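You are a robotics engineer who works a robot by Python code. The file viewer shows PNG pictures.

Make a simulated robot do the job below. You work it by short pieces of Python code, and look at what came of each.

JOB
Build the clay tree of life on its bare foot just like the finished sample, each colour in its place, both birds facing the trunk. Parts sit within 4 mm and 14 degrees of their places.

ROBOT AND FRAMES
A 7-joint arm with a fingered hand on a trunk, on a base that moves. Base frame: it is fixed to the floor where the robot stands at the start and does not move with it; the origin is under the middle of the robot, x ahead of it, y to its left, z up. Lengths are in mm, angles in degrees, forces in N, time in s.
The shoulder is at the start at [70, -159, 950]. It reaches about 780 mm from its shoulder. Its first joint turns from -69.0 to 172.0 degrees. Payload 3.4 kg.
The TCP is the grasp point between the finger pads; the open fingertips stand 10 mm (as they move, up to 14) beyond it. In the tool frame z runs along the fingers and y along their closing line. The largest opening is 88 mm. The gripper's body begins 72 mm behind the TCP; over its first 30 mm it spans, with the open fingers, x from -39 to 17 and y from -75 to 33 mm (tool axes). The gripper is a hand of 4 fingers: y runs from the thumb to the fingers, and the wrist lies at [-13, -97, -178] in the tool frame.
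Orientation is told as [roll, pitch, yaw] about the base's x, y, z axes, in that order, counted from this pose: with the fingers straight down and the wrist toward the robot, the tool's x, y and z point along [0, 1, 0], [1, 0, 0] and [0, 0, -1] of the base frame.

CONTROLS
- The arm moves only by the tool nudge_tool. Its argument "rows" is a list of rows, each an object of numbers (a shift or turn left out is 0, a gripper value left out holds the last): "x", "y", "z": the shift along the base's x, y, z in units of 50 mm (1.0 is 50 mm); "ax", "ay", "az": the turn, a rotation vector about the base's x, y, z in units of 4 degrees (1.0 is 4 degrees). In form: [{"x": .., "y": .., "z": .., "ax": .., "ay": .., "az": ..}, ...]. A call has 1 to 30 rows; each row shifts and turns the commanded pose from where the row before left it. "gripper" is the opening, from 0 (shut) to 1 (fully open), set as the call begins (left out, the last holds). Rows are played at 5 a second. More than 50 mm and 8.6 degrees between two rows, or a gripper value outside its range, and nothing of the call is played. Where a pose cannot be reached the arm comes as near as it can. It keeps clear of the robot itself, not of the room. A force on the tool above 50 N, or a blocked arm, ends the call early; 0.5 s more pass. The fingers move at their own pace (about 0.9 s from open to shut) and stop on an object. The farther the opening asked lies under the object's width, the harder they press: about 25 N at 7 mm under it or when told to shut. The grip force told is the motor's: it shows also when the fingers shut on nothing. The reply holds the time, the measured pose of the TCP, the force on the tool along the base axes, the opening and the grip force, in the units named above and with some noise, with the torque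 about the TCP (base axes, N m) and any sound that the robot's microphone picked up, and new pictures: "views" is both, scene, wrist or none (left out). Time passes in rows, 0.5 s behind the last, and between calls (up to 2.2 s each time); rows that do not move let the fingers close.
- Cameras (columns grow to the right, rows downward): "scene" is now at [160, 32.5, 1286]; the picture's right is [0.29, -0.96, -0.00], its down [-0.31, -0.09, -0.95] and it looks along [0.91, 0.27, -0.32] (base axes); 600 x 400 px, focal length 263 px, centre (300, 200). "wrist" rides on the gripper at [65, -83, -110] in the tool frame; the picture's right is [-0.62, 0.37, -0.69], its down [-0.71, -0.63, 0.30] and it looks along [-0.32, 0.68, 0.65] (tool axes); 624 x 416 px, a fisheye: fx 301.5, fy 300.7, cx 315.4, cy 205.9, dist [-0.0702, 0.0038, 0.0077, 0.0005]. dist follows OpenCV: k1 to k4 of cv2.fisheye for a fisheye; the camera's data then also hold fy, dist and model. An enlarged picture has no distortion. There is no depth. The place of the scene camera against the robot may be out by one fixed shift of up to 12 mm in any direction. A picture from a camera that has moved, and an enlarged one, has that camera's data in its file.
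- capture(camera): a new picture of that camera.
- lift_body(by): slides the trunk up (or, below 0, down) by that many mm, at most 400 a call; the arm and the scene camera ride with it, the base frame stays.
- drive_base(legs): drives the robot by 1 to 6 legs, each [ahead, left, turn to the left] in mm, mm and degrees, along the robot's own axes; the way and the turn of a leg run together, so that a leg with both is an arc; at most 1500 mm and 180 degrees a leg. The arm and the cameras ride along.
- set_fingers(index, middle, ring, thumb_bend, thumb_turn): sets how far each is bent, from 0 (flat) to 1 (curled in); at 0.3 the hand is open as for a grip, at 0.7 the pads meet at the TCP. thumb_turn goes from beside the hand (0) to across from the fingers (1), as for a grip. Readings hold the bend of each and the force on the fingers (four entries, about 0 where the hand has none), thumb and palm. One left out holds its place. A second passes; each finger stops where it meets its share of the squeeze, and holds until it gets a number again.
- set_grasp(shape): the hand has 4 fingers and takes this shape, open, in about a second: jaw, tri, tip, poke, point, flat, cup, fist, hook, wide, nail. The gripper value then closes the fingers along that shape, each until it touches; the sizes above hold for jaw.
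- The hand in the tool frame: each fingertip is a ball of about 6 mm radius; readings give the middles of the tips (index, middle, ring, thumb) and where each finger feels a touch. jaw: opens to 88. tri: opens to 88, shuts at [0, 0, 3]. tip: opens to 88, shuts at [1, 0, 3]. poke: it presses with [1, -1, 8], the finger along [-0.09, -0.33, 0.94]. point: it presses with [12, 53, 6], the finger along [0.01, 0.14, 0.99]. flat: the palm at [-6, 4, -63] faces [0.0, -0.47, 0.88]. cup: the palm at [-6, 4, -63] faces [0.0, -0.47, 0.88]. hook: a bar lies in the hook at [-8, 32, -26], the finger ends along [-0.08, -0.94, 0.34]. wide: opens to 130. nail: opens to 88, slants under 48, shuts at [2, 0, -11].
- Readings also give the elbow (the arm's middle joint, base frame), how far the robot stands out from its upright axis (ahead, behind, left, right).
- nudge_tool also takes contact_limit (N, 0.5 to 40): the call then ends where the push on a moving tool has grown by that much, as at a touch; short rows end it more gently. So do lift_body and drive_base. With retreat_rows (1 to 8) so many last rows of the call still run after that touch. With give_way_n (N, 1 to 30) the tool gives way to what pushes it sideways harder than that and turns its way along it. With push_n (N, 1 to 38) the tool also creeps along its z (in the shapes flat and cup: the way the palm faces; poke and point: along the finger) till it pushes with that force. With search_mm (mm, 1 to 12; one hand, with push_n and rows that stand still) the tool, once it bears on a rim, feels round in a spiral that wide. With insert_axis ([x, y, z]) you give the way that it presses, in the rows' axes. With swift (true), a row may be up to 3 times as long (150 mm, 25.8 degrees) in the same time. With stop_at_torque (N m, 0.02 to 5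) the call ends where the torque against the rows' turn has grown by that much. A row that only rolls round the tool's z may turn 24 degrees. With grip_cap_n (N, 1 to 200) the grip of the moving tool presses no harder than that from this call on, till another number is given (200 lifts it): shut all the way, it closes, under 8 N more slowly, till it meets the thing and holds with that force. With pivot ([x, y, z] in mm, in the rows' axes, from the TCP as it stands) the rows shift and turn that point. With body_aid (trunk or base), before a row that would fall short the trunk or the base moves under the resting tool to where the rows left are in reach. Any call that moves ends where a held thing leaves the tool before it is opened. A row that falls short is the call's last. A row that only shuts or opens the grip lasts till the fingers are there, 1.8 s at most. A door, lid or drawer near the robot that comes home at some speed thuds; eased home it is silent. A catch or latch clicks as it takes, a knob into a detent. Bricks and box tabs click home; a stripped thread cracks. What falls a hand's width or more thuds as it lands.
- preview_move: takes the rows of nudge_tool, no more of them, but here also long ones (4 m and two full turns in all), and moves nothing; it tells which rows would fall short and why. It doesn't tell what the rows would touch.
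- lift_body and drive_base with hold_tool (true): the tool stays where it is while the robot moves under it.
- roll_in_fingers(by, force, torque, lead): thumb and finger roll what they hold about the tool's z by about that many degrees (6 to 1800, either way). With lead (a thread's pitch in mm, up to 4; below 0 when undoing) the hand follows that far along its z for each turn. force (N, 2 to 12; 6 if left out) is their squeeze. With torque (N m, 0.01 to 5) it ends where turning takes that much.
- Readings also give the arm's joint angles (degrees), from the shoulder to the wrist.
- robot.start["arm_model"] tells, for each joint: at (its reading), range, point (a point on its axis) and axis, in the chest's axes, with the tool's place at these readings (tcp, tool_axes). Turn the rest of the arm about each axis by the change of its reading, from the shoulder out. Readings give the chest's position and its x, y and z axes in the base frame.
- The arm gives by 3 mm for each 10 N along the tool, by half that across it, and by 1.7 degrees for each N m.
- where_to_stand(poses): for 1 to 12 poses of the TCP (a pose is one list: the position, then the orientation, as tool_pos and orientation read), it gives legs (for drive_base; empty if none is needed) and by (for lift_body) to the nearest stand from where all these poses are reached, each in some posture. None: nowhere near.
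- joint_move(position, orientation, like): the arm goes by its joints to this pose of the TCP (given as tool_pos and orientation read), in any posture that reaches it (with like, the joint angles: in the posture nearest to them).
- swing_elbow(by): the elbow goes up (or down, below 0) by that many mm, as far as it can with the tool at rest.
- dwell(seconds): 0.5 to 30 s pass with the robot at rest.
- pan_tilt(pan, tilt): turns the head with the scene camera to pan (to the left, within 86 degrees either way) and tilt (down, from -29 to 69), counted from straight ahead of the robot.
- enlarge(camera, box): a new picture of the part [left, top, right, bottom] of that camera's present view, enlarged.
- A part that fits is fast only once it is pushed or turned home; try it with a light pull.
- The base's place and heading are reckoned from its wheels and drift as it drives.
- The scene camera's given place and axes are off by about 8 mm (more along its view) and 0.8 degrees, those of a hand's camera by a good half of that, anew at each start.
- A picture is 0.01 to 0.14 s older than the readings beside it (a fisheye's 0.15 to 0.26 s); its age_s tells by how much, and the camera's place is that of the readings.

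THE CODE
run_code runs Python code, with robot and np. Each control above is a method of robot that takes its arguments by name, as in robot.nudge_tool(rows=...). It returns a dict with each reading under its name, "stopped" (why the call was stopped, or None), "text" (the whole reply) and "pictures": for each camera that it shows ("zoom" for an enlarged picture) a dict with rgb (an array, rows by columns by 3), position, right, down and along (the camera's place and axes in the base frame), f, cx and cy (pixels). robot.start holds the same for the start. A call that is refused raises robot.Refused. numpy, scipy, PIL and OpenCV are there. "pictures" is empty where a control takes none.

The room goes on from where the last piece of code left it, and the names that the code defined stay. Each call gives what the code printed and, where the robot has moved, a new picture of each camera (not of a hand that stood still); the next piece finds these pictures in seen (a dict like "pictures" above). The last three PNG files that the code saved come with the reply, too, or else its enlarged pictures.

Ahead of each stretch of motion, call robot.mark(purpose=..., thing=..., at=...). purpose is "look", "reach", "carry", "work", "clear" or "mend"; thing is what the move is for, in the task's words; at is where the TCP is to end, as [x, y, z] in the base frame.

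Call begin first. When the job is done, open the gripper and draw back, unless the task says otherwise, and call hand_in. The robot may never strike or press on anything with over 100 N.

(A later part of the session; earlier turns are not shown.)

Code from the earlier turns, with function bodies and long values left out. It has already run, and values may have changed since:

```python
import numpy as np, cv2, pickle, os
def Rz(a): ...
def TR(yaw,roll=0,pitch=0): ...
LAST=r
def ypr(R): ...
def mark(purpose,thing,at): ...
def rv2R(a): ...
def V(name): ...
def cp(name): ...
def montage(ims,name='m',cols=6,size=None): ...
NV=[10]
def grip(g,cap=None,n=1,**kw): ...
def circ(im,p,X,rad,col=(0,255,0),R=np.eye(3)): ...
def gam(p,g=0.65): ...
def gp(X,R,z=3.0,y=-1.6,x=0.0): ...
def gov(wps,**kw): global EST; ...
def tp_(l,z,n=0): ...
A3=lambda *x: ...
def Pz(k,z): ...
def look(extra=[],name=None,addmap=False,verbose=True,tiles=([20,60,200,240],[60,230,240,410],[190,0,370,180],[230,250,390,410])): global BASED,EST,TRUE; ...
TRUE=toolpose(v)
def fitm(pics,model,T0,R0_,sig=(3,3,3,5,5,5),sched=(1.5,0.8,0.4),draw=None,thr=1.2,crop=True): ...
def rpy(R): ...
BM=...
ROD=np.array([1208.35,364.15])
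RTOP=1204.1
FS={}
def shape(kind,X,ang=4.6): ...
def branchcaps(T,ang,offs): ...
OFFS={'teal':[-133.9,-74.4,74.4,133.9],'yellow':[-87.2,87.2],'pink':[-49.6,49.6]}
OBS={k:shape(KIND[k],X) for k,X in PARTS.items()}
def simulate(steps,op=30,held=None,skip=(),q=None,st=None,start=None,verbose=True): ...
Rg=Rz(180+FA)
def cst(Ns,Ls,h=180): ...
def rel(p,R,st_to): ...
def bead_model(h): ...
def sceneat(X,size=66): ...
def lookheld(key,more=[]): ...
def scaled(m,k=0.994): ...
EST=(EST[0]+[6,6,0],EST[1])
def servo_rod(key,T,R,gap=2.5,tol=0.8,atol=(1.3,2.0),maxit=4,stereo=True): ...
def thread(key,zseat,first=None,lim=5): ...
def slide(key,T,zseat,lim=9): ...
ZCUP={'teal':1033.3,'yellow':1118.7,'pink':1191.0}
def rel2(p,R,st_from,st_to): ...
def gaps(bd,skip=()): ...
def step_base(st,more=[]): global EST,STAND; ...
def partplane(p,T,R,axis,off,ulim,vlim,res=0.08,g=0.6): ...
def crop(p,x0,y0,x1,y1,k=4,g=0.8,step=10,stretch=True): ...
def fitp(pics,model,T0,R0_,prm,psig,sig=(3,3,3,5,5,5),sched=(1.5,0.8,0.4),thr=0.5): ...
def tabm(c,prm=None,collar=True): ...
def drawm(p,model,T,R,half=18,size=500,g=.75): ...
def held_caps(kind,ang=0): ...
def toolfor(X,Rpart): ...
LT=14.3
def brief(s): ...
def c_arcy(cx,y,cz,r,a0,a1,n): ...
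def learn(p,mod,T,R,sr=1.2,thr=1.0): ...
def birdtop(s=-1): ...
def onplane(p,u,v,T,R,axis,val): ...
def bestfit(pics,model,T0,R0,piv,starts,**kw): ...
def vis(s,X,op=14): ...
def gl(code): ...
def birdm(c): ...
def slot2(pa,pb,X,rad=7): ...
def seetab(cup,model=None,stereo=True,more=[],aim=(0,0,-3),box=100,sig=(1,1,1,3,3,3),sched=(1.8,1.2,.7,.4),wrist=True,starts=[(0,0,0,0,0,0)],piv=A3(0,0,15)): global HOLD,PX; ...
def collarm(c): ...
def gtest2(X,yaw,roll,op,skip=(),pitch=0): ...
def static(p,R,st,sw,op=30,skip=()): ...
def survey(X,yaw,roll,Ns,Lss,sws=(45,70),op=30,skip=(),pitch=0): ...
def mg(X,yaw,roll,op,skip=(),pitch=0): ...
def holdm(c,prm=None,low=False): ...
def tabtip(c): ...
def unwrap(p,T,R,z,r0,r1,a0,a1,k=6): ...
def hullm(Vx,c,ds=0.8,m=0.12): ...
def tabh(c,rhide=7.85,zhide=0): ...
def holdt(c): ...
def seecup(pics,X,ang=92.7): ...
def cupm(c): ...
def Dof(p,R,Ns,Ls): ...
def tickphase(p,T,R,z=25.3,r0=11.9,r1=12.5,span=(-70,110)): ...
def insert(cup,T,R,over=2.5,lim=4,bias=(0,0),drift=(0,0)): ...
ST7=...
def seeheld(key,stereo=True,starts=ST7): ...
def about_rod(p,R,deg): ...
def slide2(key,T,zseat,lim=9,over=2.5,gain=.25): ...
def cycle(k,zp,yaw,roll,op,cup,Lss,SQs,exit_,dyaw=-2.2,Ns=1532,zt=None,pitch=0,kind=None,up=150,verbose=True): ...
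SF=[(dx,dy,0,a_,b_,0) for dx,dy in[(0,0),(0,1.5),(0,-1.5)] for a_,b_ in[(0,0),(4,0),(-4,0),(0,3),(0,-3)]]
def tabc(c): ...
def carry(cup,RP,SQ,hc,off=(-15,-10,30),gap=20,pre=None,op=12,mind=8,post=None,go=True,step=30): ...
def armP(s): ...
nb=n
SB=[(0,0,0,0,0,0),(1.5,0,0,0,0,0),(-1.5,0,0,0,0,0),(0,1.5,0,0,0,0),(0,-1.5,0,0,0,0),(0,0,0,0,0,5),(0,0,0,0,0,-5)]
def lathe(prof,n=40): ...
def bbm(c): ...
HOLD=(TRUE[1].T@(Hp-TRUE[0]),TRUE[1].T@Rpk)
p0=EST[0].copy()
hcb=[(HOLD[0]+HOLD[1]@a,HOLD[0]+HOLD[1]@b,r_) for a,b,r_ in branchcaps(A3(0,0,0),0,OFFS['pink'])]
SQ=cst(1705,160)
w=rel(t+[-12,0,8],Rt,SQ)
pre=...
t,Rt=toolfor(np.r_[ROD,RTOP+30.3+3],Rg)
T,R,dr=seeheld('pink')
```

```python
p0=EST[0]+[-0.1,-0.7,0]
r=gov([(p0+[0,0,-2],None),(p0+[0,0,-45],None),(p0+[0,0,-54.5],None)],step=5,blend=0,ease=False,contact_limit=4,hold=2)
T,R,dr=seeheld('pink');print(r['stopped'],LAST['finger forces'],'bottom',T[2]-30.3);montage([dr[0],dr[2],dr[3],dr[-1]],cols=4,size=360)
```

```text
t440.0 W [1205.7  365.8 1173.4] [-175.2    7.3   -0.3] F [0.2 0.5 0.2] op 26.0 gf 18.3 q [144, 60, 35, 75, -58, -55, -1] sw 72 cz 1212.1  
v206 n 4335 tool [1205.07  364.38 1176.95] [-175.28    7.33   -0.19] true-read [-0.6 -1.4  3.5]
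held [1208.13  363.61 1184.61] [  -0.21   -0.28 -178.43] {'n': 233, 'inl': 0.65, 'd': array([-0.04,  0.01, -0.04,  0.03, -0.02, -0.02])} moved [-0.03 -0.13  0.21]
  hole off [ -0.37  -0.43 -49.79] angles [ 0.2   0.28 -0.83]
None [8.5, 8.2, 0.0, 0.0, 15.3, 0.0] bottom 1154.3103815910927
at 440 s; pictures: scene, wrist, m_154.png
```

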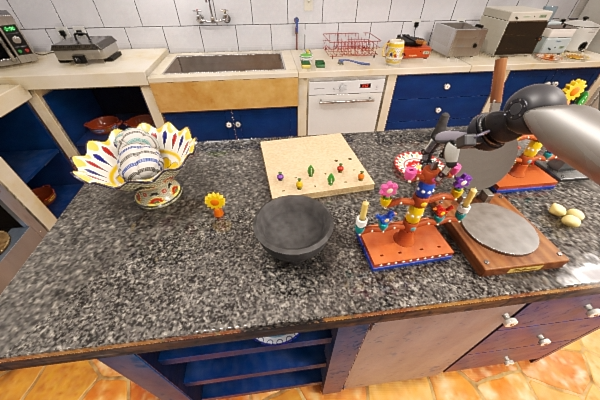

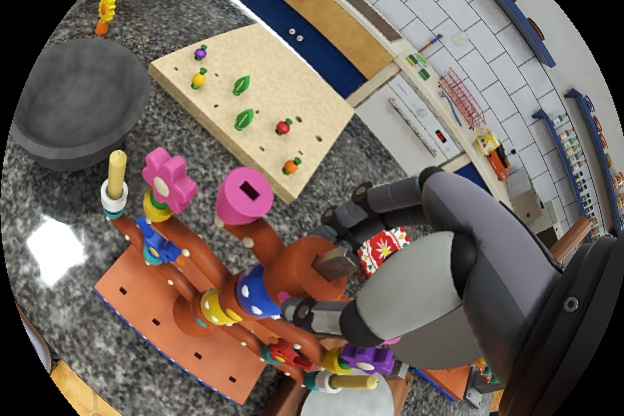

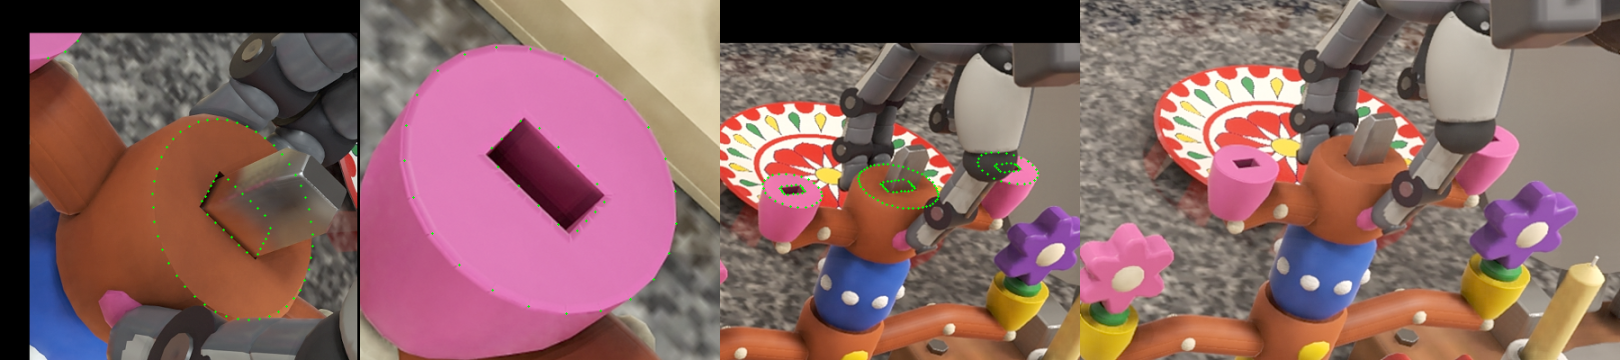

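```python
Tpk=T.copy();OBS['pink']=branchcaps(T,181.6,OFFS['pink']);ZCUP['pink']=1189.0
OB1=dict(OBS)
OBS['leafL']=shape('leaf',tp_(-49.6,1189),2.4);OBS['leafR']=shape('leaf',tp_(49.6,1189),2.4);OBS['sunT']=[(tp_(0,1240),tp_(0,1240.1),30),(tp_(0,1190),tp_(0,1210),14)]
for k_ in('leaf1','leaf2','sun'): OBS.pop(k_)
for k_,z_ in[('orange',967),('redfruit',963),('yfruit',968),('pfruit',962)]:
    print(k_);survey(Pz(k_,z_),94.6,32,1532,(60,110,160,210),sws=(35,55,75),op=34,skip=(k_,))
print(FS)
for k_,X in FS.items():
    print(k_)
    for roll in(30,40): survey(np.r_[X[:2],954.1+16],92.4,roll,1720,(100,175,250,325),sws=(35,55,75),op=34)
OBS=dict(OB1)
```

```text
orange
94.6 32 (30, '', '') 60/35:a15,m30 60/55:a-7,m36 60/75:a-29,m32 110/35:a14,m22 110/55:a-10,m29 110/75:a-36,m29 160/35:a-4,m16 160/55:a-26,m23 160/75:a-34,m29 210/35:a-20,m12 210/55:a-40,m18 210/75:a-44,m26
redfruit
94.6 32 (22, 'orange', 'ring3') 60/35:a60,m41 60/55:a41,m43 60/75:a24,m36 110/35:a43,m33 110/55:a22,m35 110/75:a3,m34 160/35:a32,m28 160/55:a8,m30 160/75:a-17,m33 210/35:a23,m24 210/55:a1,m27 210/75:a-25,m32
yfruit
94.6 32 (30, '', '') 60/55:a29,m11 60/75:a29,m19 110/75:a29,m16 160/75:a25,m13 210/75:a15,m12
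pfruit
94.6 32 (22, 'yfruit', 'ring3') 60/35:a60,m17 60/55:a60,m20 60/75:a60,m25 110/35:a60,m18 110/55:a60,m20 110/75:a60,m24 160/35:a60,m14 160/55:a60,m18 160/75:a60,m22
{'red': array([1251.35,  286.51,  954.09]), 'yellow': array([1249.23,  336.06,  954.06]), 'purple': array([1246.83,  395.44,  954.33]), 'orange': array([1244.68,  445.13,  954.1 ])}
red
92.4 30 (30, '', '') 100/55:a15,m9 100/75:a15,m21 175/75:a15,m12
92.4 40 (30, '', '') 100/75:a35,m10 250/35:a35,m12 325/35:a35,m14
yellow
92.4 30 (8, 'stub', 'index1') 100/55:a7,m15 100/75:a7,m24 175/75:a7,m18 250/75:a7,m9
92.4 40 (9, 'stub', 'index1') 100/75:a28,m12 250/35:a28,m9 325/35:a28,m12
purple
92.4 30 (14, 'stub', 'thumb1') 100/35:a3,m12 100/55:a3,m24 100/75:a3,m25 175/55:a3,m14 175/75:a3,m24 250/75:a3,m16
92.4 40 (15, 'stub', 'thumb1') 100/75:a26,m13 175/75:a26,m12 325/35:a26,m10
orange
92.4 30 (30, '', '') 100/35:a-9,m20 100/55:a-9,m32 100/75:a-9,m28 175/35:a-9,m9 175/55:a-9,m20 175/75:a-9,m25 250/55:a-9,m11 250/75:a-9,m22 325/75:a-9,m14
92.4 40 (30, '', '') 100/55:a15,m14 100/75:a15,m16 175/75:a15,m13 250/75:a15,m11
at 440 s; pictures: none, as the robot has not moved
```

```python
def survey(X,yaw,roll,Ns,Lss,sws=(45,70),op=30,skip=(),pitch=0,h=180):
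    R=TR(yaw,roll,pitch);p=gp(X,R);o=[];hh=None
    for Ls in Lss:
        for sw in sws:
            try: a=static(p,R,cst(Ns,Ls,h),sw,op,skip)
            except Exception: a=None
            if a and a['D']<562 and a['mm']>8: o.append('%d/%d:a%d%s,m%d,D%d'%(Ls,sw,a['arm'][0],a['arm'][1][:5],a['mm'],a['D']));hh=a['hand']
    print(yaw,roll,pitch,hh,' '.join(o))
def fulltree():
    global OBS
    OBS=dict(OBS);OBS['leafL']=shape('leaf',tp_(-49.6,1189),2.4);OBS['leafR']=shape('leaf',tp_(49.6,1189),2.4);OBS['sunT']=[(tp_(0,1240),tp_(0,1240.1),30),(tp_(0,1190),tp_(0,1210),14)]
    for k_ in('leaf1','leaf2','sun'): OBS.pop(k_,None)
fulltree()
for roll in(30,40): survey(Pz('orange',967),94.6,roll,1532,(-40,0,40,80),sws=(25,45),op=34,skip=('orange',))
OBS=dict(OB1)
for roll in(30,40): survey(Pz('orange',967),94.6,roll,1532,(-40,0,40,80),sws=(25,45),op=34,skip=('orange',))
```

```text
94.6 30 0 (30, '', '') 0/25:a36pinkf,m51,D549 0/45:a21pinkf,m52,D549 40/25:a30pinkf,m39,D533 40/45:a10pinkf,m41,D533 80/25:a27pinkf,m30,D519 80/45:a6pinkf,m34,D519
94.6 40 0 (30, '', '') -40/25:a23holde,m38,D552 -40/45:a11holde,m42,D552 0/25:a20pinkf,m20,D533 0/45:a3pinkf,m28,D533 40/25:a13pinkf,m10,D516 40/45:a-8pinkf,m19,D516 80/45:a-12pinkf,m13,D501
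94.6 30 0 (30, '', '') 0/25:a36pinkf,m51,D549 0/45:a21pinkf,m52,D549 40/25:a30pinkf,m39,D533 40/45:a10pinkf,m41,D533 80/25:a27pinkf,m30,D519 80/45:a6pinkf,m34,D519
94.6 40 0 (30, '', '') -40/25:a23holde,m38,D552 -40/45:a11holde,m42,D552 0/25:a20pinkf,m20,D533 0/45:a3pinkf,m28,D533 40/25:a13pinkf,m10,D516 40/45:a-8pinkf,m19,D516 80/45:a-12pinkf,m13,D501
at 440 s; pictures: none, as the robot has not moved
```

```python
ex=[(EST[0]+[0,0,55],EST[1]),(A3(1150,320,1240),TR(184,0))]
for roll in(-22,-12):
    cycle('leaf1',972,184.6,roll,26,tp_(49.6,1189),(130,180),[(1715,230)],ex,up=190,zt=1275)
```

```text
184.6 -22 Ls 130 [1131.  258. 1165.] mm (24, 1) D 527 head 324 arm [(41, 'molc', 'cam')] [(-1, 'pink', 'thumb1'), (4, 'rod', 'thumb1')] sw 24 q [118, 19, 17, 74, -94, -26, 53]
       1715 230 mm (16, 1) D 502 head 330 arm [] [(17, 'pink', 'index1')] sw 48 q [154, 40, 21, 84, -75, -50, 15] (5, 'thumb1')
184.6 -22 Ls 180 [1131.  208. 1165.] mm (24, 1) D 527 head 306 arm [(41, 'molc', 'cam')] [(-1, 'pink', 'thumb1'), (4, 'rod', 'thumb1')] sw 21 q [118, 12, 17, 75, -93, -28, 58]
       1715 230 mm (15, 1) D 502 head 323 arm [] [(17, 'pink', 'index1')] sw 48 q [154, 40, 20, 84, -75, -50, 15] (5, 'thumb1')
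184.6 -12 Ls 130 [1131.  258. 1165.] mm (24, 1) D 527 head 338 arm [] [(-1, 'pink', 'thumb1'), (4, 'rod', 'thumb1')] sw 31 q [117, 26, 22, 72, -81, -22, 38]
       1715 230 mm (19, 1) D 515 head 339 arm [] [(17, 'pink', 'thumb1')] sw 57 q [151, 46, 27, 79, -69, -53, 10] (5, 'thumb1')
184.6 -12 Ls 180 [1131.  208. 1165.] mm (24, 1) D 527 head 325 arm [] [(-1, 'pink', 'thumb1'), (4, 'rod', 'thumb1')] sw 27 q [117, 18, 20, 74, -83, -23, 49]
       1715 230 mm (18, 1) D 515 head 338 arm [] [(17, 'pink', 'thumb1')] sw 56 q [151, 46, 26, 79, -69, -53, 10] (5, 'thumb1')
at 440 s; pictures: none, as the robot has not moved
```

```python
Rk=TR(184.6,-20);tk=gp(Pz('leaf1',972),Rk,y=-2.0);SP=cst(1532,160);w=rel(tk+[15,0,190],Rk,SP)
mark('clear','pink branch',ex[0][0])
grip(52/88,200)
r=gov(ex[:1],step=18,hold=1)
u_=Rg@A3(0,1,0)
n=look([(Tpk+u_*49.6+[0,0,4],80),(Tpk,100)]);sp=sceneat(Tpk,60);dr=[]
T,R,i_=fitm([cp(n+'_0'),cp(n+'_1'),sp],BM['pink'],Tpk,Rz(181.6),sched=(2.5,1.5,.8,.4),draw=dr);print(T-np.r_[ROD,1185],rpy(R),i_);Tpk=T.copy();Rpk=R.copy()
for o in(49.6,-49.6): seecup([sp,cp(n+'_0')] if o>0 else [sp],Tpk+Rpk@A3(0,o,4),91.6)
montage(dr+[gam(sp)],cols=4,size=360)
```

```text
t441.5 W [1205.6  365.5 1172.6] [-175.2    7.4   -0.2] F [-0.2  0.3  1. ] op 51.7 gf 0.0 q [144, 60, 35, 75, -58, -55, -1] sw 72 cz 1212.0  
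   tips [[7.2, 31.8, 3.0], [-6.3, 32.2, 3.2], [-20.8, -5.8, -47.1], [0.3, -32.9, 2.6]] ff [0.1, 0.0, 0.0, 0.1, 0.0, 0.0] tq [-0.01, 0.0, 0.02]
t442.9 W [1206.1  364.5 1228.3] [-175.2    7.4   -0.2] F [-0.8  1.1  0.4] op 51.6 gf 0.0 q [146, 55, 37, 68, -54, -62, -2] sw 72 cz 1212.0  
v208 n 5400 tool [1205.21  364.44 1229.86] [-175.33    7.34   -0.15] true-read [-0.9 -0.1  1.6]
[-0.05 -0.6  -0.27] [  -0.3    -0.43 -178.14] {'n': 243, 'inl': 0.72, 'd': array([ 0.17, -0.06,  0.12,  0.29,  0.44,  0.26])}
cup [1210.04  314.15 1188.54] [0.1  0.19 0.08] 92.44 122 0.89
cup [1205.66  414.24 1187.9 ] [-1.06  1.14 -1.09] 91.98 57 0.98
at 443 s; pictures: scene, wrist, m_155.png
```

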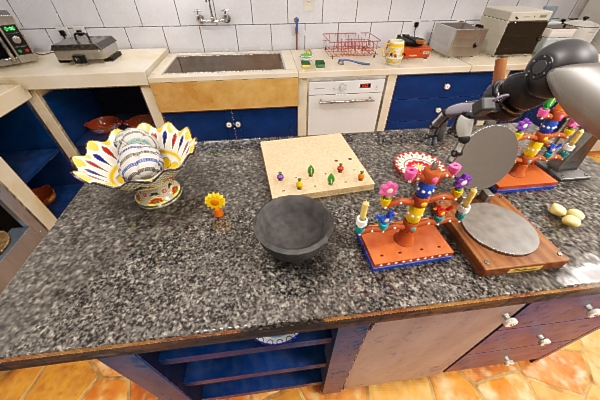

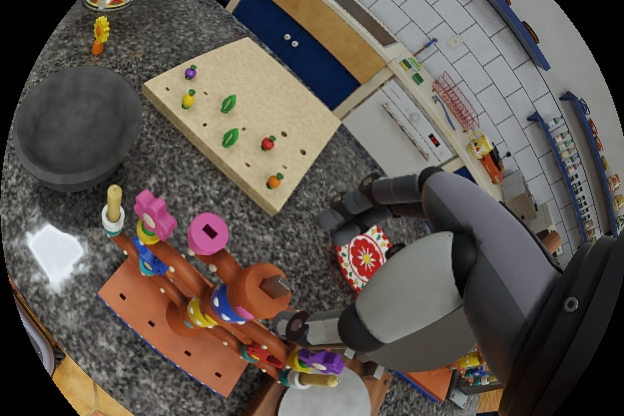

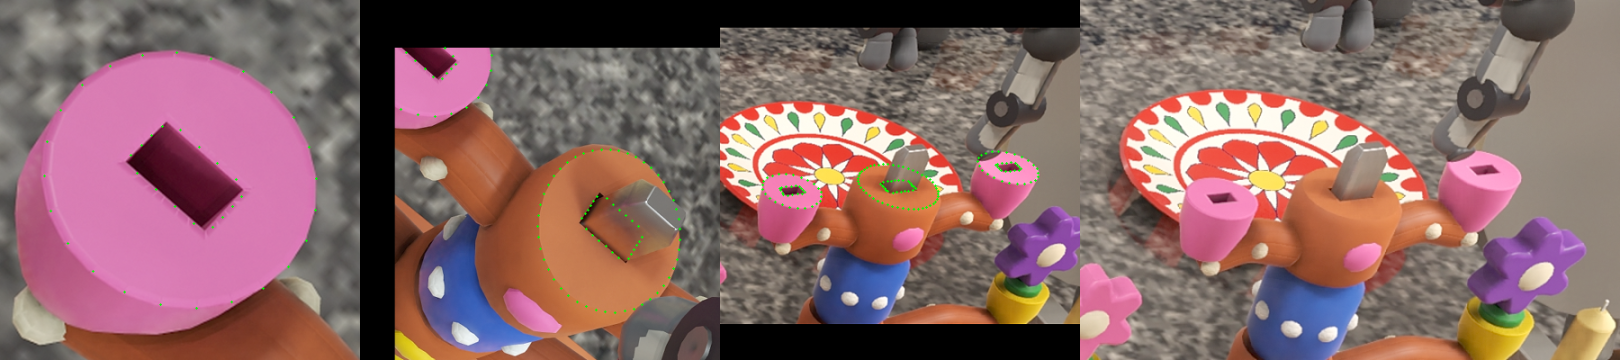

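```python
ZCUP['pink']=1188.7
mark('reach','leaf',tk)
r=gov(ex[1:]+[w],step=30,rstep=7,blend=30,gripper=27/88)
n=step_base(SP)
s=simulate([(tk+[0,0,36],Rk),(tk,Rk)],op=27,skip=('leaf1',),verbose=False);print(brief(s))
assert min([x[0] for k,x in s['gaps'].items() if k.startswith('ARM')]+[99])>=20 and s['D']<566
r=gov([(tk+[0,0,80],Rk),(tk+[0,0,38],Rk)],step=24,blend=12,hold=2)
Tf=Pz('leaf1',949.7);n=look([(Tf+[0,0,18],110)]);print(TRUE[0]-tk)
sp=sceneat(Tf+[0,0,20],44);p=cp(n+'_0');Rf=Rz(94.6)
Tf,Rf2,i_=fitm([p,sp],collarm,Tf,Rf,sig=(1,1,.01,.01,.01,.01),sched=(1.8,.8,.4));print(Tf-Pz('leaf1',949.7),i_)
im=gam(p,.7);circ(im,p,Tf+[0,0,2.85],7.85);circ(im,p,Tf,7.85,(255,0,0))
montage([im,partplane(p,Tf,Rf,'y',-5,(-24,24),(-3,50),res=.1),partplane(sp,Tf,Rf,'y',-5,(-24,24),(-3,50),res=.1)],size=530)
```

```text
t444.9 W [1132.9  227.7 1162.5] [-175.1  -20.     0.1] F [-0.1  0.   0.4] op 28.5 gf 0.0 q [138, 25, 29, 76, -74, -47, 27] sw 39 cz 1212.4  
t446.8 W [ 963.8  221.4 1162.2] [-175.1  -20.     0.1] F [-0.5  0.6  0.2] op 28.5 gf 0.0 q [138, 25, 29, 76, -74, -47, 26] sw 39 cz 1211.5  
base [1604.    -2.1 -179.9] wanted [1601.9    1.4  180. ] [692.0, 254.0, 257.0, 339.0]
rebased [-0.  3.] base [1606.9   -3.  -179.9]
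v210 n 5228 tool [ 966.66  220.49 1166.23] [-175.14  -20.18    0.02] true-read [0. 0. 4.]
mm (34, 1) D 495 head 324 arm [(44, 'molc', 'cam')] [] sw 26 q [116, 18, 20, 73, -92, -28, 52]
t448.9 W [ 951.1  220.6 1009.6] [-175.1  -20.     0. ] F [0.2 0.2 0. ] op 28.5 gf 0.1 q [122, 18, 20, 76, -87, -29, 47] sw 27 cz 1210.8  
rebased [0.  2.3] base [1604.5   -2.6 -180. ]
v211 n 1702 tool [ 948.72  220.68 1013.86] [-175.17  -20.14    0.02] true-read [-0.  -0.   4.3]
[ 1.83  0.26 39.04]
[-0.58  0.71  0.01] {'n': 95, 'inl': 0.75, 'd': array([-0.58,  0.71,  0.01, -0.  , -0.  ,  0.  ])}
at 449 s; pictures: scene, wrist, m_156.png
```

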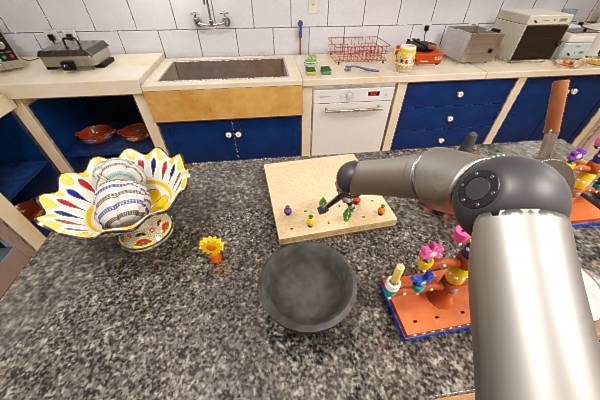

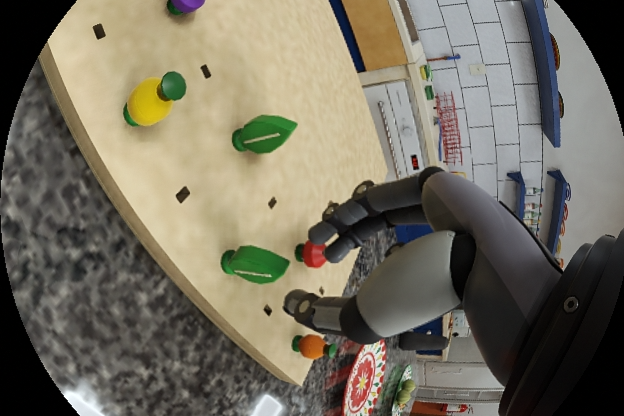

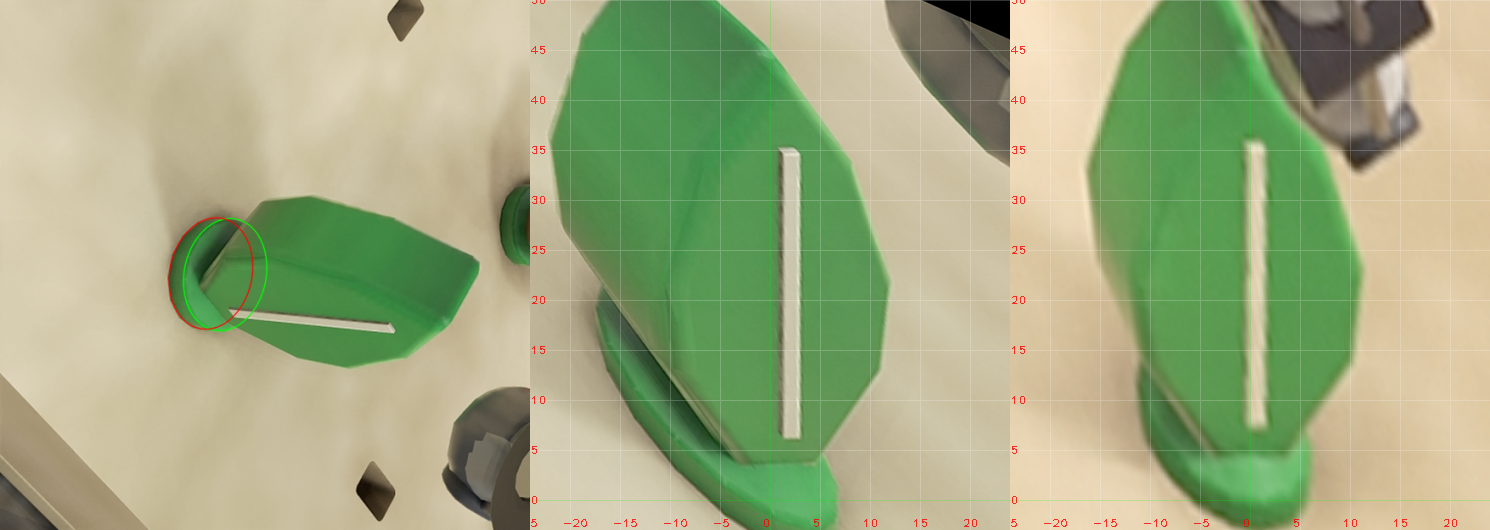

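```python
def down(Tf,zp,y=-2.0,aim=18):
    global tk,nb
    tk=gp(Tf+[0,0,zp],Rk,y=y)
    r=gov([(tk+[0,0,26],Rk),(tk,Rk)],step=10,blend=0,contact_limit=3,hold=2)
    n=look([(Tf+[0,0,aim],110)]);print((TRUE[0]-tk).round(2),r['stopped'],LAST['finger forces'],'part in tool',TRUE[1].T@(Tf+[0,0,zp]-TRUE[0]));nb=n
    p=cp(n+'_0');im=gam(p,.7);circ(im,p,Tf+[0,0,2.85],7.85);circ(im,p,Tf,7.85,(255,0,0));return im
montage([down(Tf,22)])
```

```text
t451.1 W [946.  220.4 971.1] [-175.6  -20.1    0.1] F [0.1 0.3 0.2] op 28.5 gf 0.0 q [116, 17, 19, 72, -91, -27, 52] sw 25 cz 1212.1  
v213 n 635 tool [944.53 221.44 974.48] [-175.64  -20.1     0.1 ] true-read [-1.5  1.   3.4]
[-1.79  0.31 -0.05] None [0.0, 0.0, 0.0, 0.0, 0.0, 0.0] part in tool [ 0.4  -3.75  2.81]
at 451 s; pictures: scene, wrist, m_157.png
```

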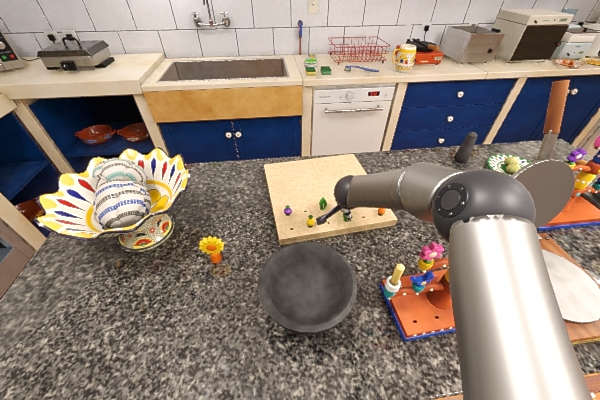

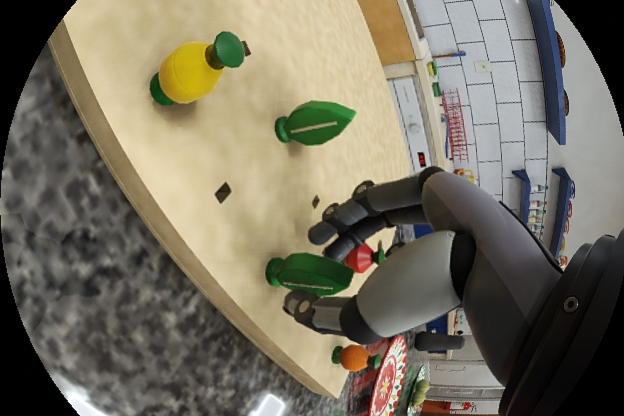

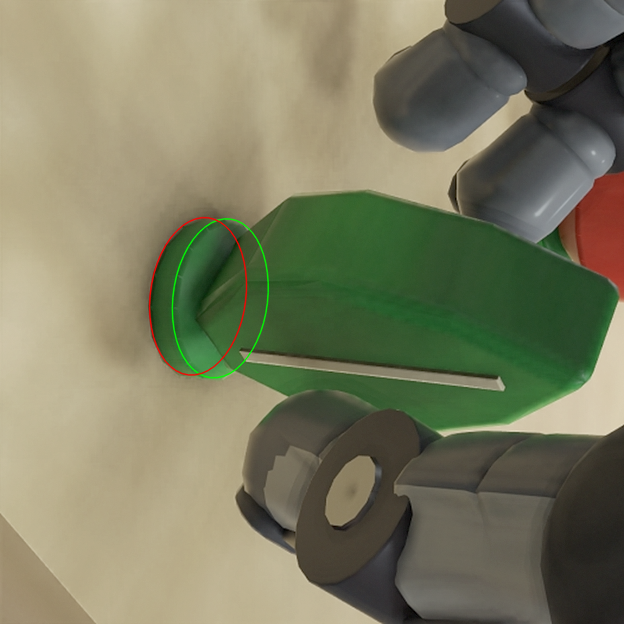

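```python
def take(thing,goal,Tf,Rf,zp,cap=10,model=None,aim=(0,0,6),more=[],sig=(1,1,1,3,3,1)):
    global HOLD
    HOLD=(TRUE[1].T@(Tf-TRUE[0]),TRUE[1].T@Rf)
    grip(0,cap,n=2);mark('carry',thing,goal);p0=EST[0].copy()
    gov([(p0+[0,0,16],None),(p0+[0,0,62],None)],step=11,blend=0,hold=2)
    o=seetab(Tf,model or tabc,aim=aim,box=104,sig=sig,piv=A3(0,0,zp),starts=SF,more=more);print(LAST['finger forces']);return o
CUP=Tpk+Rpk@A3(0,-49.6,3.7);print(CUP)
T,R,dr=take('leaf',CUP+[0,0,24],Tf,Rf,22);montage(dr+[gam(PX[0])])
OBS.pop('leaf1',None);hc=held_caps('leaf',-90)
for Lq in(230,280): carry(CUP,Rz(92.2),cst(1715,Lq),hc,off=(-15,0,22),pre=[(EST[0]+[10,0,100],EST[1])],go=False)
```

```text
[1206.72  413.11 1188.69]
t453.0 W [944.4 220.7 970.4] [-175.6  -20.1    0.1] F [ 0.2 -0.2  0.1] op 7.2 gf 9.8 q [116, 17, 19, 73, -91, -27, 53] sw 25 cz 1212.0  
   tips [[8.1, 6.5, 2.8], [-7.8, 7.7, 2.5], [-20.5, -6.4, -50.2], [0.3, -12.2, 1.8]] ff [4.9, 5.4, 0.0, 0.0, 10.3, 0.0] tq [0.0, -0.01, 0.01]
t454.9 W [ 945.4  220.3 1032.2] [-175.6  -20.1    0.1] F [ 0.2 -0.1 -0.1] op 7.0 gf 9.9 q [124, 19, 22, 75, -83, -32, 42] sw 29 cz 1212.1  
v214 collar-cup [ 1.3  -1.53 62.9 ] tip-cup [ 2.21 -1.68 48.63] rpy [-3.58  0.87 94.63] moved [ 0.   -0.67  1.6 ] 160 0.88
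[4.8, 5.1, 0.1, 0.0, 10.1, 0.0]
[-178.1  -21.    -3.5] [1009.  339. 1268.] mm (13, 1) D 489 head 324 arm [] [(15, 'pink', 'held4')] sw 51 q [157, 41, 23, 83, -75, -51, 15] [(17, 'cam'), (17, 'thumb1')]
[-178.1  -21.    -3.5] [1009.  289. 1268.] mm (13, 1) D 488 head 321 arm [] [(15, 'pink', 'held4')] sw 46 q [157, 36, 24, 87, -75, -52, 23] [(16, 'thumb1'), (23, 'thumb2')]
at 455 s; pictures: scene, wrist, m_158.png
```

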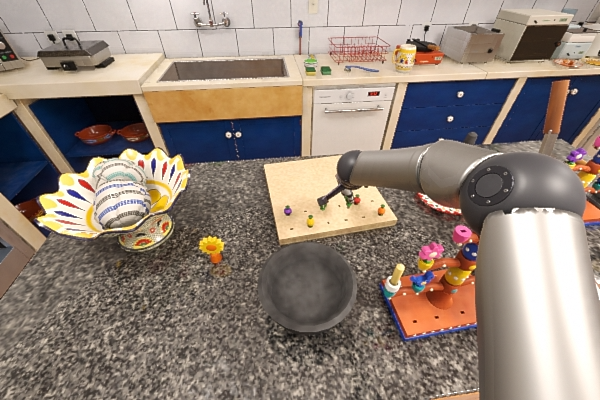

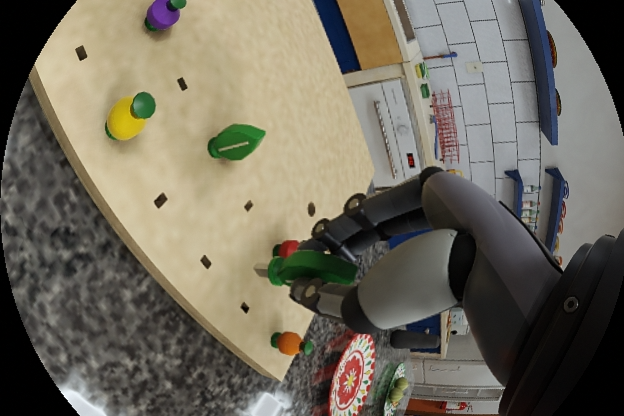

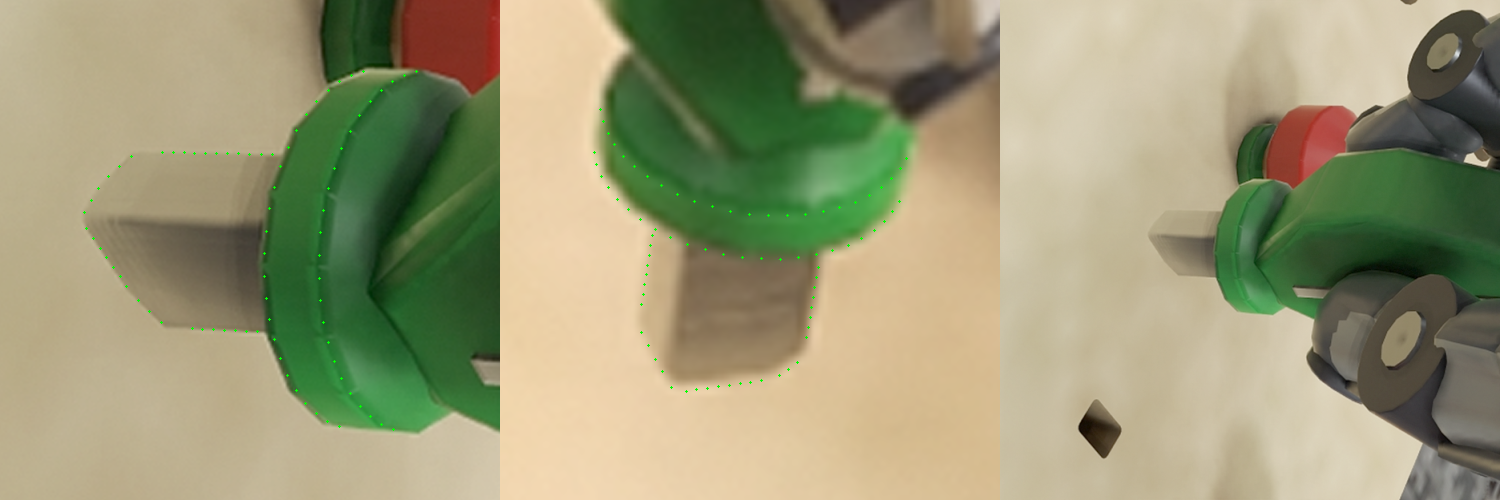

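```python
carry(CUP,Rz(92.2),cst(1740,260),hc,off=(-15,0,22),pre=[(EST[0]+[10,0,100],EST[1])])
T,R,dr=seetab(CUP,tabc,aim=(0,0,0),box=104,sig=(1,1,1,3,3,1),more=[(CUP,80)],piv=A3(0,0,22),starts=SF[:5]);print(LAST['finger forces'])
n='v%d'%(NV[0]-1);C2,d2=seecup([cp(n+'_1'),PX[1]],CUP,92);montage(dr+d2,cols=4,size=380)
```

```text
[-178.1  -21.    -3.5] [ 984.  309. 1268.] mm (19, 1) D 503 head 324 arm [] [(15, 'pink', 'held4')] sw 47 q [151, 36, 26, 78, -73, -51, 17] [(16, 'thumb1'), (24, 'thumb2')]
t457.5 W [ 983.3  308.1 1265.3] [-177.9  -20.9   -3.5] F [ 0.3 -0.3 -0.1] op 6.0 gf 10.1 q [147, 33, 30, 69, -70, -55, 11] sw 48 cz 1212.5  
t459.9 W [1187.1  408.9 1264.2] [-178.   -20.9   -3.5] F [ 0.7  0.7 -0.6] op 5.3 gf 10.6 q [147, 33, 30, 69, -70, -55, 11] sw 48 cz 1213.8  
base [1809.6  100.2 -179.9] wanted [1809.9  101.4  180. ] [660.0, 249.0, 258.0, 375.0]
rebased [0.  1.4] base [1809.3  101.6 -179.9]
v216 n 4526 tool [1186.78  410.28 1267.06] [-177.97  -20.76   -3.52] true-read [0.  0.  2.9]
t460.9 W [1203.   412.4 1244.3] [-177.9  -20.8   -3.6] F [ 0.1  0.5 -0.5] op 5.3 gf 9.8 q [151, 35, 26, 78, -73, -52, 17] sw 48 cz 1213.8  
rebased [0.1 1.6] base [1809.1  101.7 -179.8]
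v217 collar-cup [-4.    0.03 33.52] tip-cup [-4.57 -0.12 19.24] rpy [ 2.26  0.58 90.01] moved [-1.46  1.7  -1.41] 167 0.75
[5.3, 5.2, 0.0, 0.0, 10.4, 0.1]
cup [1206.01  413.39 1188.24] [-0.71  0.29 -0.45] 92.09 123 0.77
at 461 s; pictures: scene, wrist, m_159.png
```

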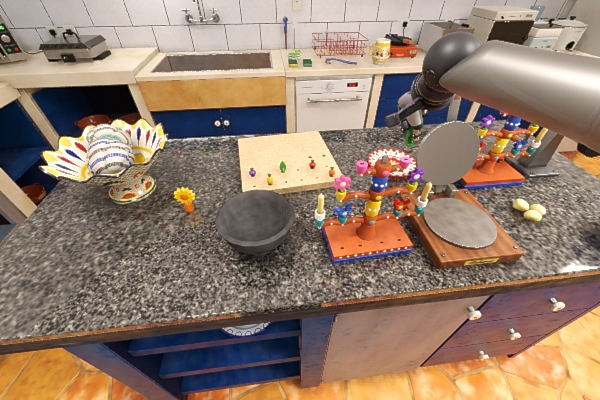

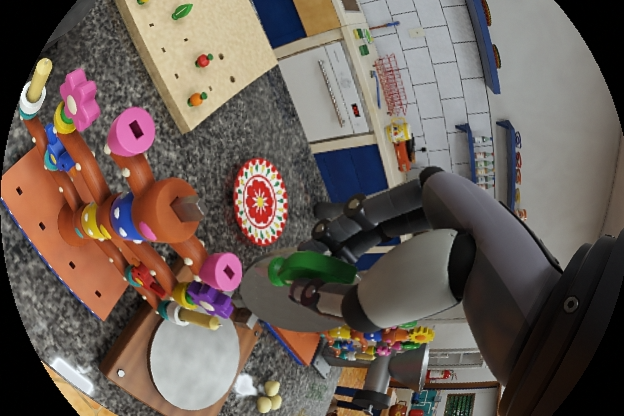

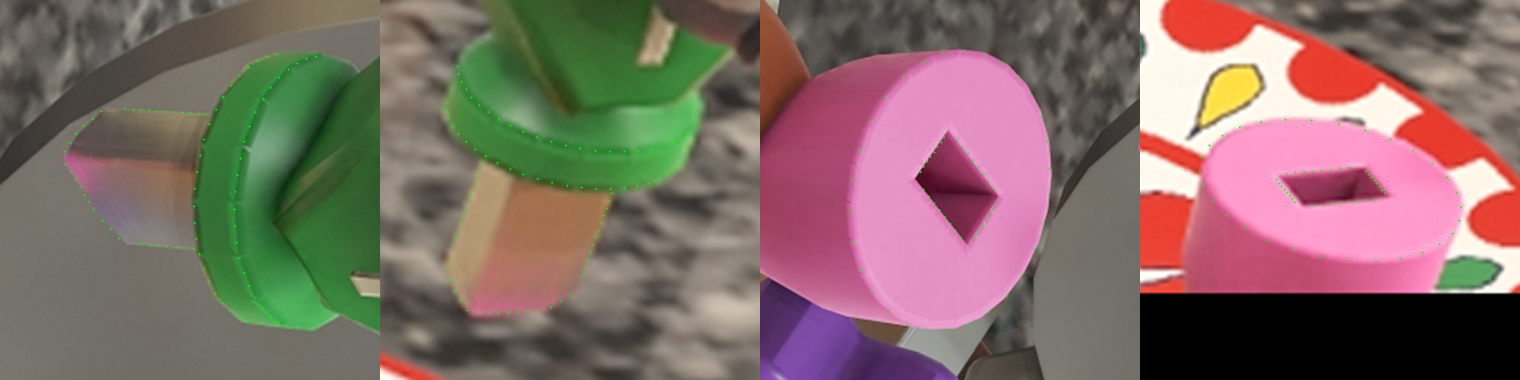

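```python
print('pad centre in tool',HOLD[0]+HOLD[1]@A3(0,0,22),LAST['fingertips'])
print([V(nm)['read']['fingertips'] for nm in('v214','v216')])
Ta,Ra,i_=fitm([PX[0]],tabc,T,R,sig=(5,5,5,3,3,2),sched=(.8,.5,.3),thr=.5);print('wrist only',Ta-T,rpy(Ra),i_['inl'])
Ta,Ra,i_=fitm([cp(n+'_1')],cupm,C2,Rz(92.1),sig=(5,5,5,.1,.1,2),sched=(.8,.5,.3),thr=.5);print('cup wrist only',Ta-C2,i_['inl'])
print(Tpk+Rpk@A3(0,-49.6,4))
```

```text
pad centre in tool [-1.07 -1.85  3.27] [[8.0, 6.3, 3.4], [-8.0, 6.0, 4.4], [-21.1, -3.6, -55.5], [0.1, -13.2, 3.3]]
[[[8.1, 6.5, 2.8], [-6.9, 7.2, 4.0], [-21.1, -3.6, -55.5], [0.3, -12.2, 1.8]], [[8.0, 6.3, 3.4], [-8.0, 6.0, 4.4], [-21.1, -3.6, -55.5], [0.1, -13.2, 3.3]]]
wrist only [ 1.51 -1.77  1.82] [ 2.56 -0.39 90.71] 0.89
cup wrist only [-0.04 -0.05 -0.07] 0.82
[1206.72  413.11 1188.99]
at 461 s; pictures: none, as the robot has not moved
```

```python
T=T+A3(1.3,-1.5,1.5);R=Rz(91)@rv2R(A3(2.3,0,0));HOLD=(TRUE[1].T@(T-TRUE[0]),TRUE[1].T@R)
CUP=C2;t,Rt=toolfor(CUP+[0,0,LT+3.5],Rz(92.2))
s=simulate([(t,Rt),(t-[0,0,20],Rt)],op=27,verbose=False);print(brief(s))
r=gov([(t,Rt)],step=9,rstep=2,hold=3)
T,R,dr=seetab(CUP,tabc,aim=(0,0,-3),box=104,sig=(1,1,1,3,3,1),piv=A3(0,0,22),starts=SF[:5])
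Ta,Ra,i_=fitm([PX[0]],tabc,T,R,sig=(5,5,5,3,3,2),sched=(.8,.5,.3),thr=.5);print('wrist only',Ta-T,rpy(Ra),i_['inl'],'tip-cup',Ta-Ra@A3(0,0,LT)-CUP)
C3,d2=seecup(PX,CUP,92.2);montage(dr)
```

```text
mm (20, 1) D 480 head 331 arm [] [(13, 'pink', 'thumb1')] sw 47 q [148, 37, 25, 81, -75, -49, 18]
t462.2 W [1204.3  413.3 1226.7] [-176.8  -20.8   -1.3] F [-0.1 -0.   0.1] op 5.3 gf 9.8 q [149, 36, 26, 78, -73, -51, 15] sw 48 cz 1213.8  
v219 collar-cup [-0.42  1.29 16.6 ] tip-cup [-0.46  1.36  2.3 ] rpy [ 0.16 -0.27 92.02] moved [-0.64  0.83 -0.66] 160 0.78
wrist only [ 1.17 -1.43  1.42] [ 0.37 -0.75 92.8 ] 0.91 tip-cup [0.65 0.04 3.72]
cup [1205.99  413.45 1188.24] [-0.02  0.06  0.  ] 92.17 117 0.79
at 462 s; pictures: scene, wrist, m_160.png
```

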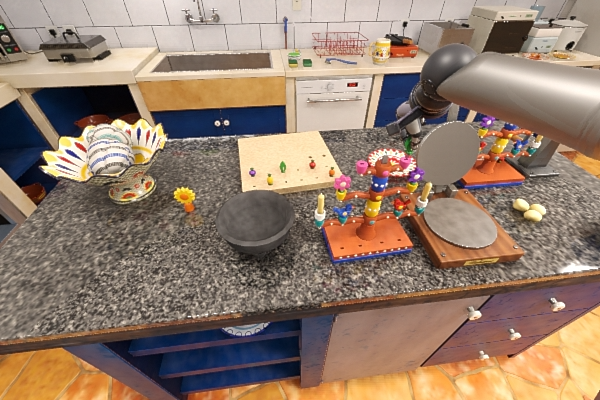

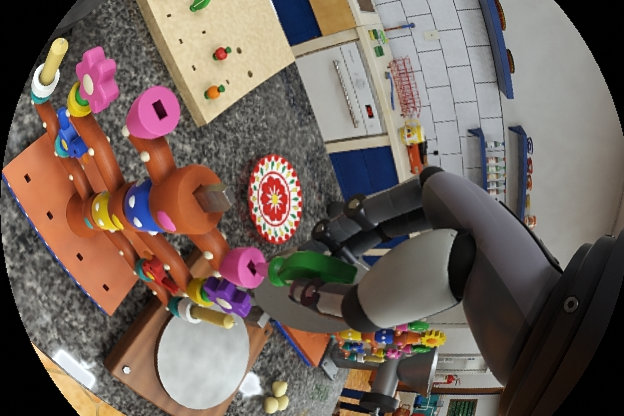

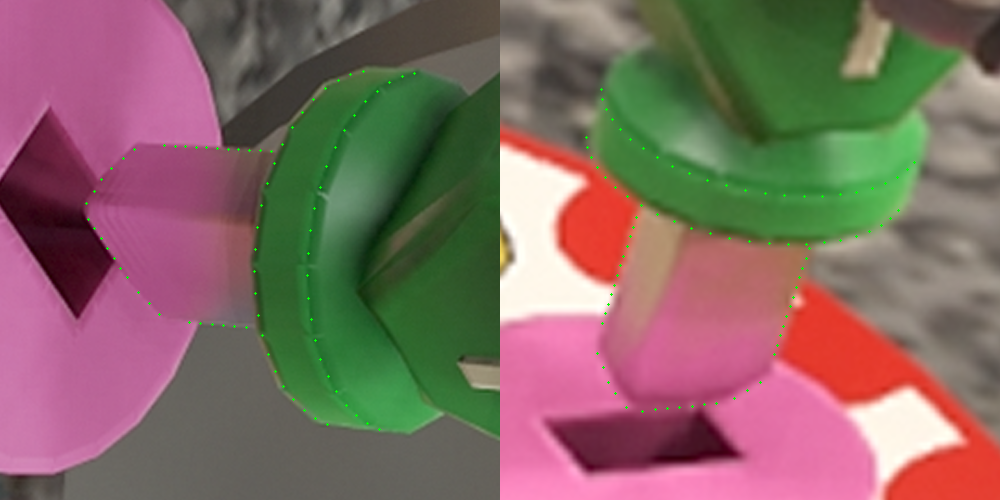

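```python
T=(T+Ta)/2;HOLD=(TRUE[1].T@(T-TRUE[0]),TRUE[1].T@R)
r=insert(CUP,T,R,over=1.5,lim=3)
T,R,dr=seetab(CUP,collarm,aim=(0,0,0),box=104,sig=(.6,.6,.6,.7,.7,.05),piv=A3(0,0,23));montage(dr+[gam(PX[1])])
OBS['leafR']=shape('leaf',CUP,2.4)
ex=[(EST[0]+[0,0,48],EST[1]),(A3(1140,380,1262),TR(184,-20))]
for roll in(-20,-10):
    cycle('leaf2',972,184.6,roll,26,tp_(-49.6,1188.6),(130,180),[(1740,180)],ex,up=190,zt=1268)
```

```text
t464.0 W [1202.2  413.9 1208.8] [-176.9  -20.8   -1.3] F [0.1 0.4 1.1] op 5.3 gf 10.0 q [149, 36, 24, 80, -74, -49, 17] sw 46 cz 1212.1  
insert: stopped None force [-0.03, 0.45, 1.1] ff [5.4, 5.3, 0.0, 0.1, 10.6, 0.1]
v221 collar-cup [-1.15 -0.13 -0.93] tip-cup [ -0.95  -1.44 -15.17] rpy [-0.64  5.29 91.97] moved [-0.22  0.2  -0.53] 96 0.6
184.6 -20 Ls 130 [1114.  289. 1165.] mm (21, 1) D 549 head 322 arm [] [(5, 'leafR', 'thumb1'), (24, 'pink', 'thumb1')] sw 27 q [105, 10, 25, 49, -73, -32, 32]
       1740 180 mm (20, 1) D 542 head 321 arm [] [(16, 'pink', 'index1')] sw 43 q [149, 33, 24, 81, -71, -50, 19] (4, 'thumb1')
184.6 -20 Ls 180 [1114.  239. 1165.] mm (21, 1) D 549 head 311 arm [] [(5, 'leafR', 'thumb1'), (24, 'pink', 'thumb1')] sw 26 q [104, 4, 25, 47, -73, -35, 36]
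       1740 180 mm (20, 1) D 546 head 317 arm [] [(16, 'pink', 'index1')] sw 43 q [149, 33, 24, 81, -71, -50, 19] (4, 'thumb1')
184.6 -10 Ls 130 [1114.  290. 1165.] mm (21, 1) D 549 head 325 arm [] [(5, 'leafR', 'thumb1'), (24, 'pink', 'thumb1')] sw 35 q [104, 16, 32, 48, -65, -31, 22]
       1740 180 mm (23, 1) D 545 head 333 arm [] [(17, 'pink', 'index1')] sw 52 q [147, 39, 29, 77, -65, -52, 14] (4, 'thumb1')
184.6 -10 Ls 180 [1114.  240. 1165.] mm (21, 1) D 549 head 322 arm [] [(5, 'leafR', 'thumb1'), (24, 'pink', 'thumb1')] sw 33 q [104, 10, 31, 48, -66, -32, 29]
       1740 180 mm (23, 1) D 545 head 333 arm [] [(17, 'pink', 'index1')] sw 51 q [147, 39, 29, 77, -65, -52, 14] (4, 'thumb1')
at 464 s; pictures: scene, wrist, m_161.png
```

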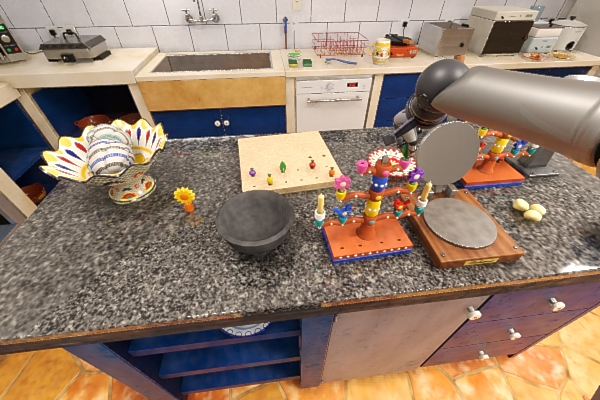

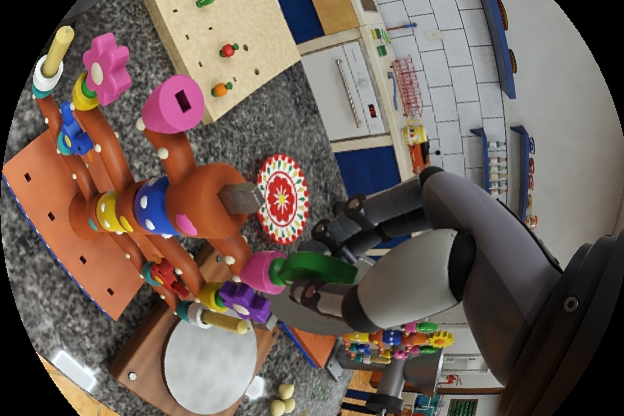

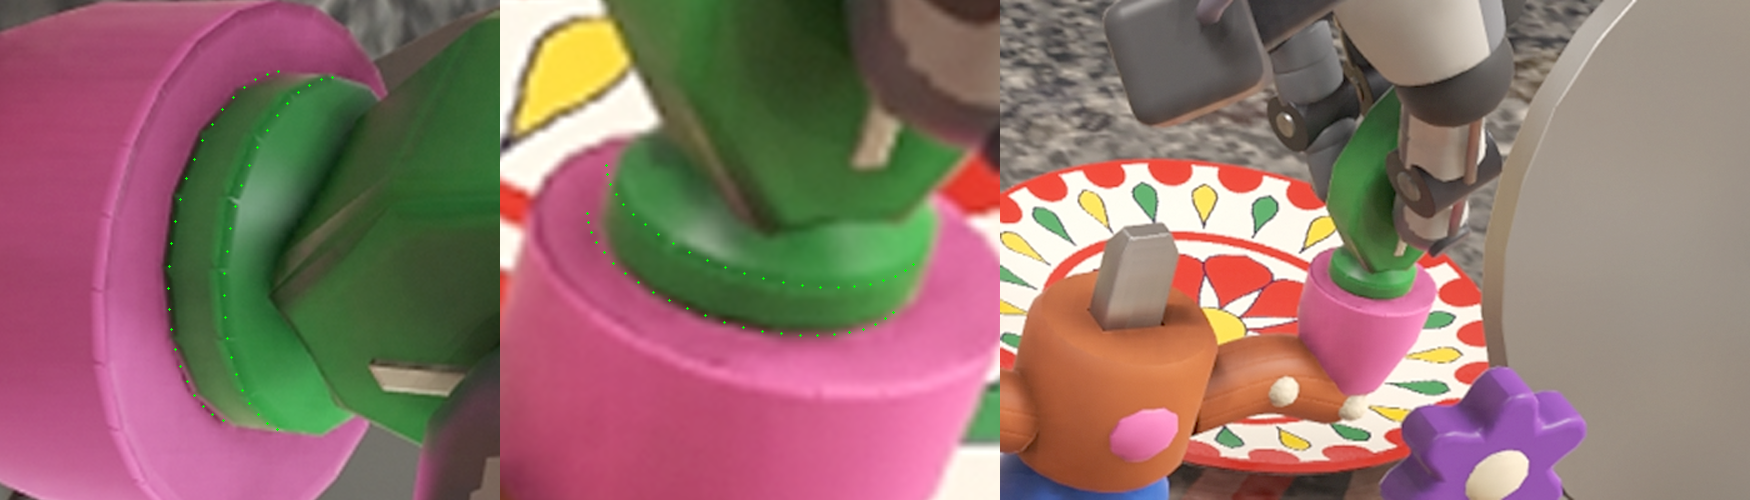

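```python
Rk=TR(184.6,-16);tk=gp(Pz('leaf2',972),Rk,y=-2.0);SP=cst(1532,175);w=rel(tk+[15,0,190],Rk,SP)
mark('clear','leaf',ex[0][0])
grip(28/88,200)
r=gov(ex[:1],step=16,hold=1)
n=look([(CUP+[0,0,15],110)]);sp=sceneat(Tpk+[0,10,5],60);ims=[gam(cp(n+'_0')),gam(sp)]
T,R,i_=fitm([cp(n+'_0')],collarm,CUP,Rz(92),sig=(1,1,.2,.1,.1,.01),sched=(1.8,.8,.4));print(T-tp_(49.6,1188.5),i_)
montage(ims)
```

```text
t465.4 W [1201.5  413.5 1207.8] [-176.8  -20.8   -1.2] F [-0.4  0.5  0.7] op 25.9 gf 0.0 q [149, 36, 24, 80, -74, -49, 17] sw 46 cz 1212.1  
   tips [[7.2, 19.0, 4.1], [-7.2, 19.8, 3.9], [-21.6, -5.9, -47.1], [-0.5, -20.6, 3.8]] ff [0.1, 0.0, 0.0, 0.1, 0.1, 0.0] tq [0.03, -0.01, -0.03]
t466.8 W [1202.6  411.6 1257. ] [-176.8  -20.8   -1.2] F [-1.1 -0.6  0.3] op 25.8 gf 0.0 q [149, 35, 28, 73, -70, -55, 11] sw 49 cz 1211.6  
v223 n 4541 tool [1202.19  411.37 1258.25] [-176.94  -20.82   -1.34] true-read [-0.4 -0.2  1.2]
[-1.27 -0.94 -0.3 ] {'n': 48, 'inl': 0.92, 'd': array([-1.  , -0.63, -0.04,  0.02,  0.06, -0.  ])}
at 467 s; pictures: scene, wrist, m_162.png
```

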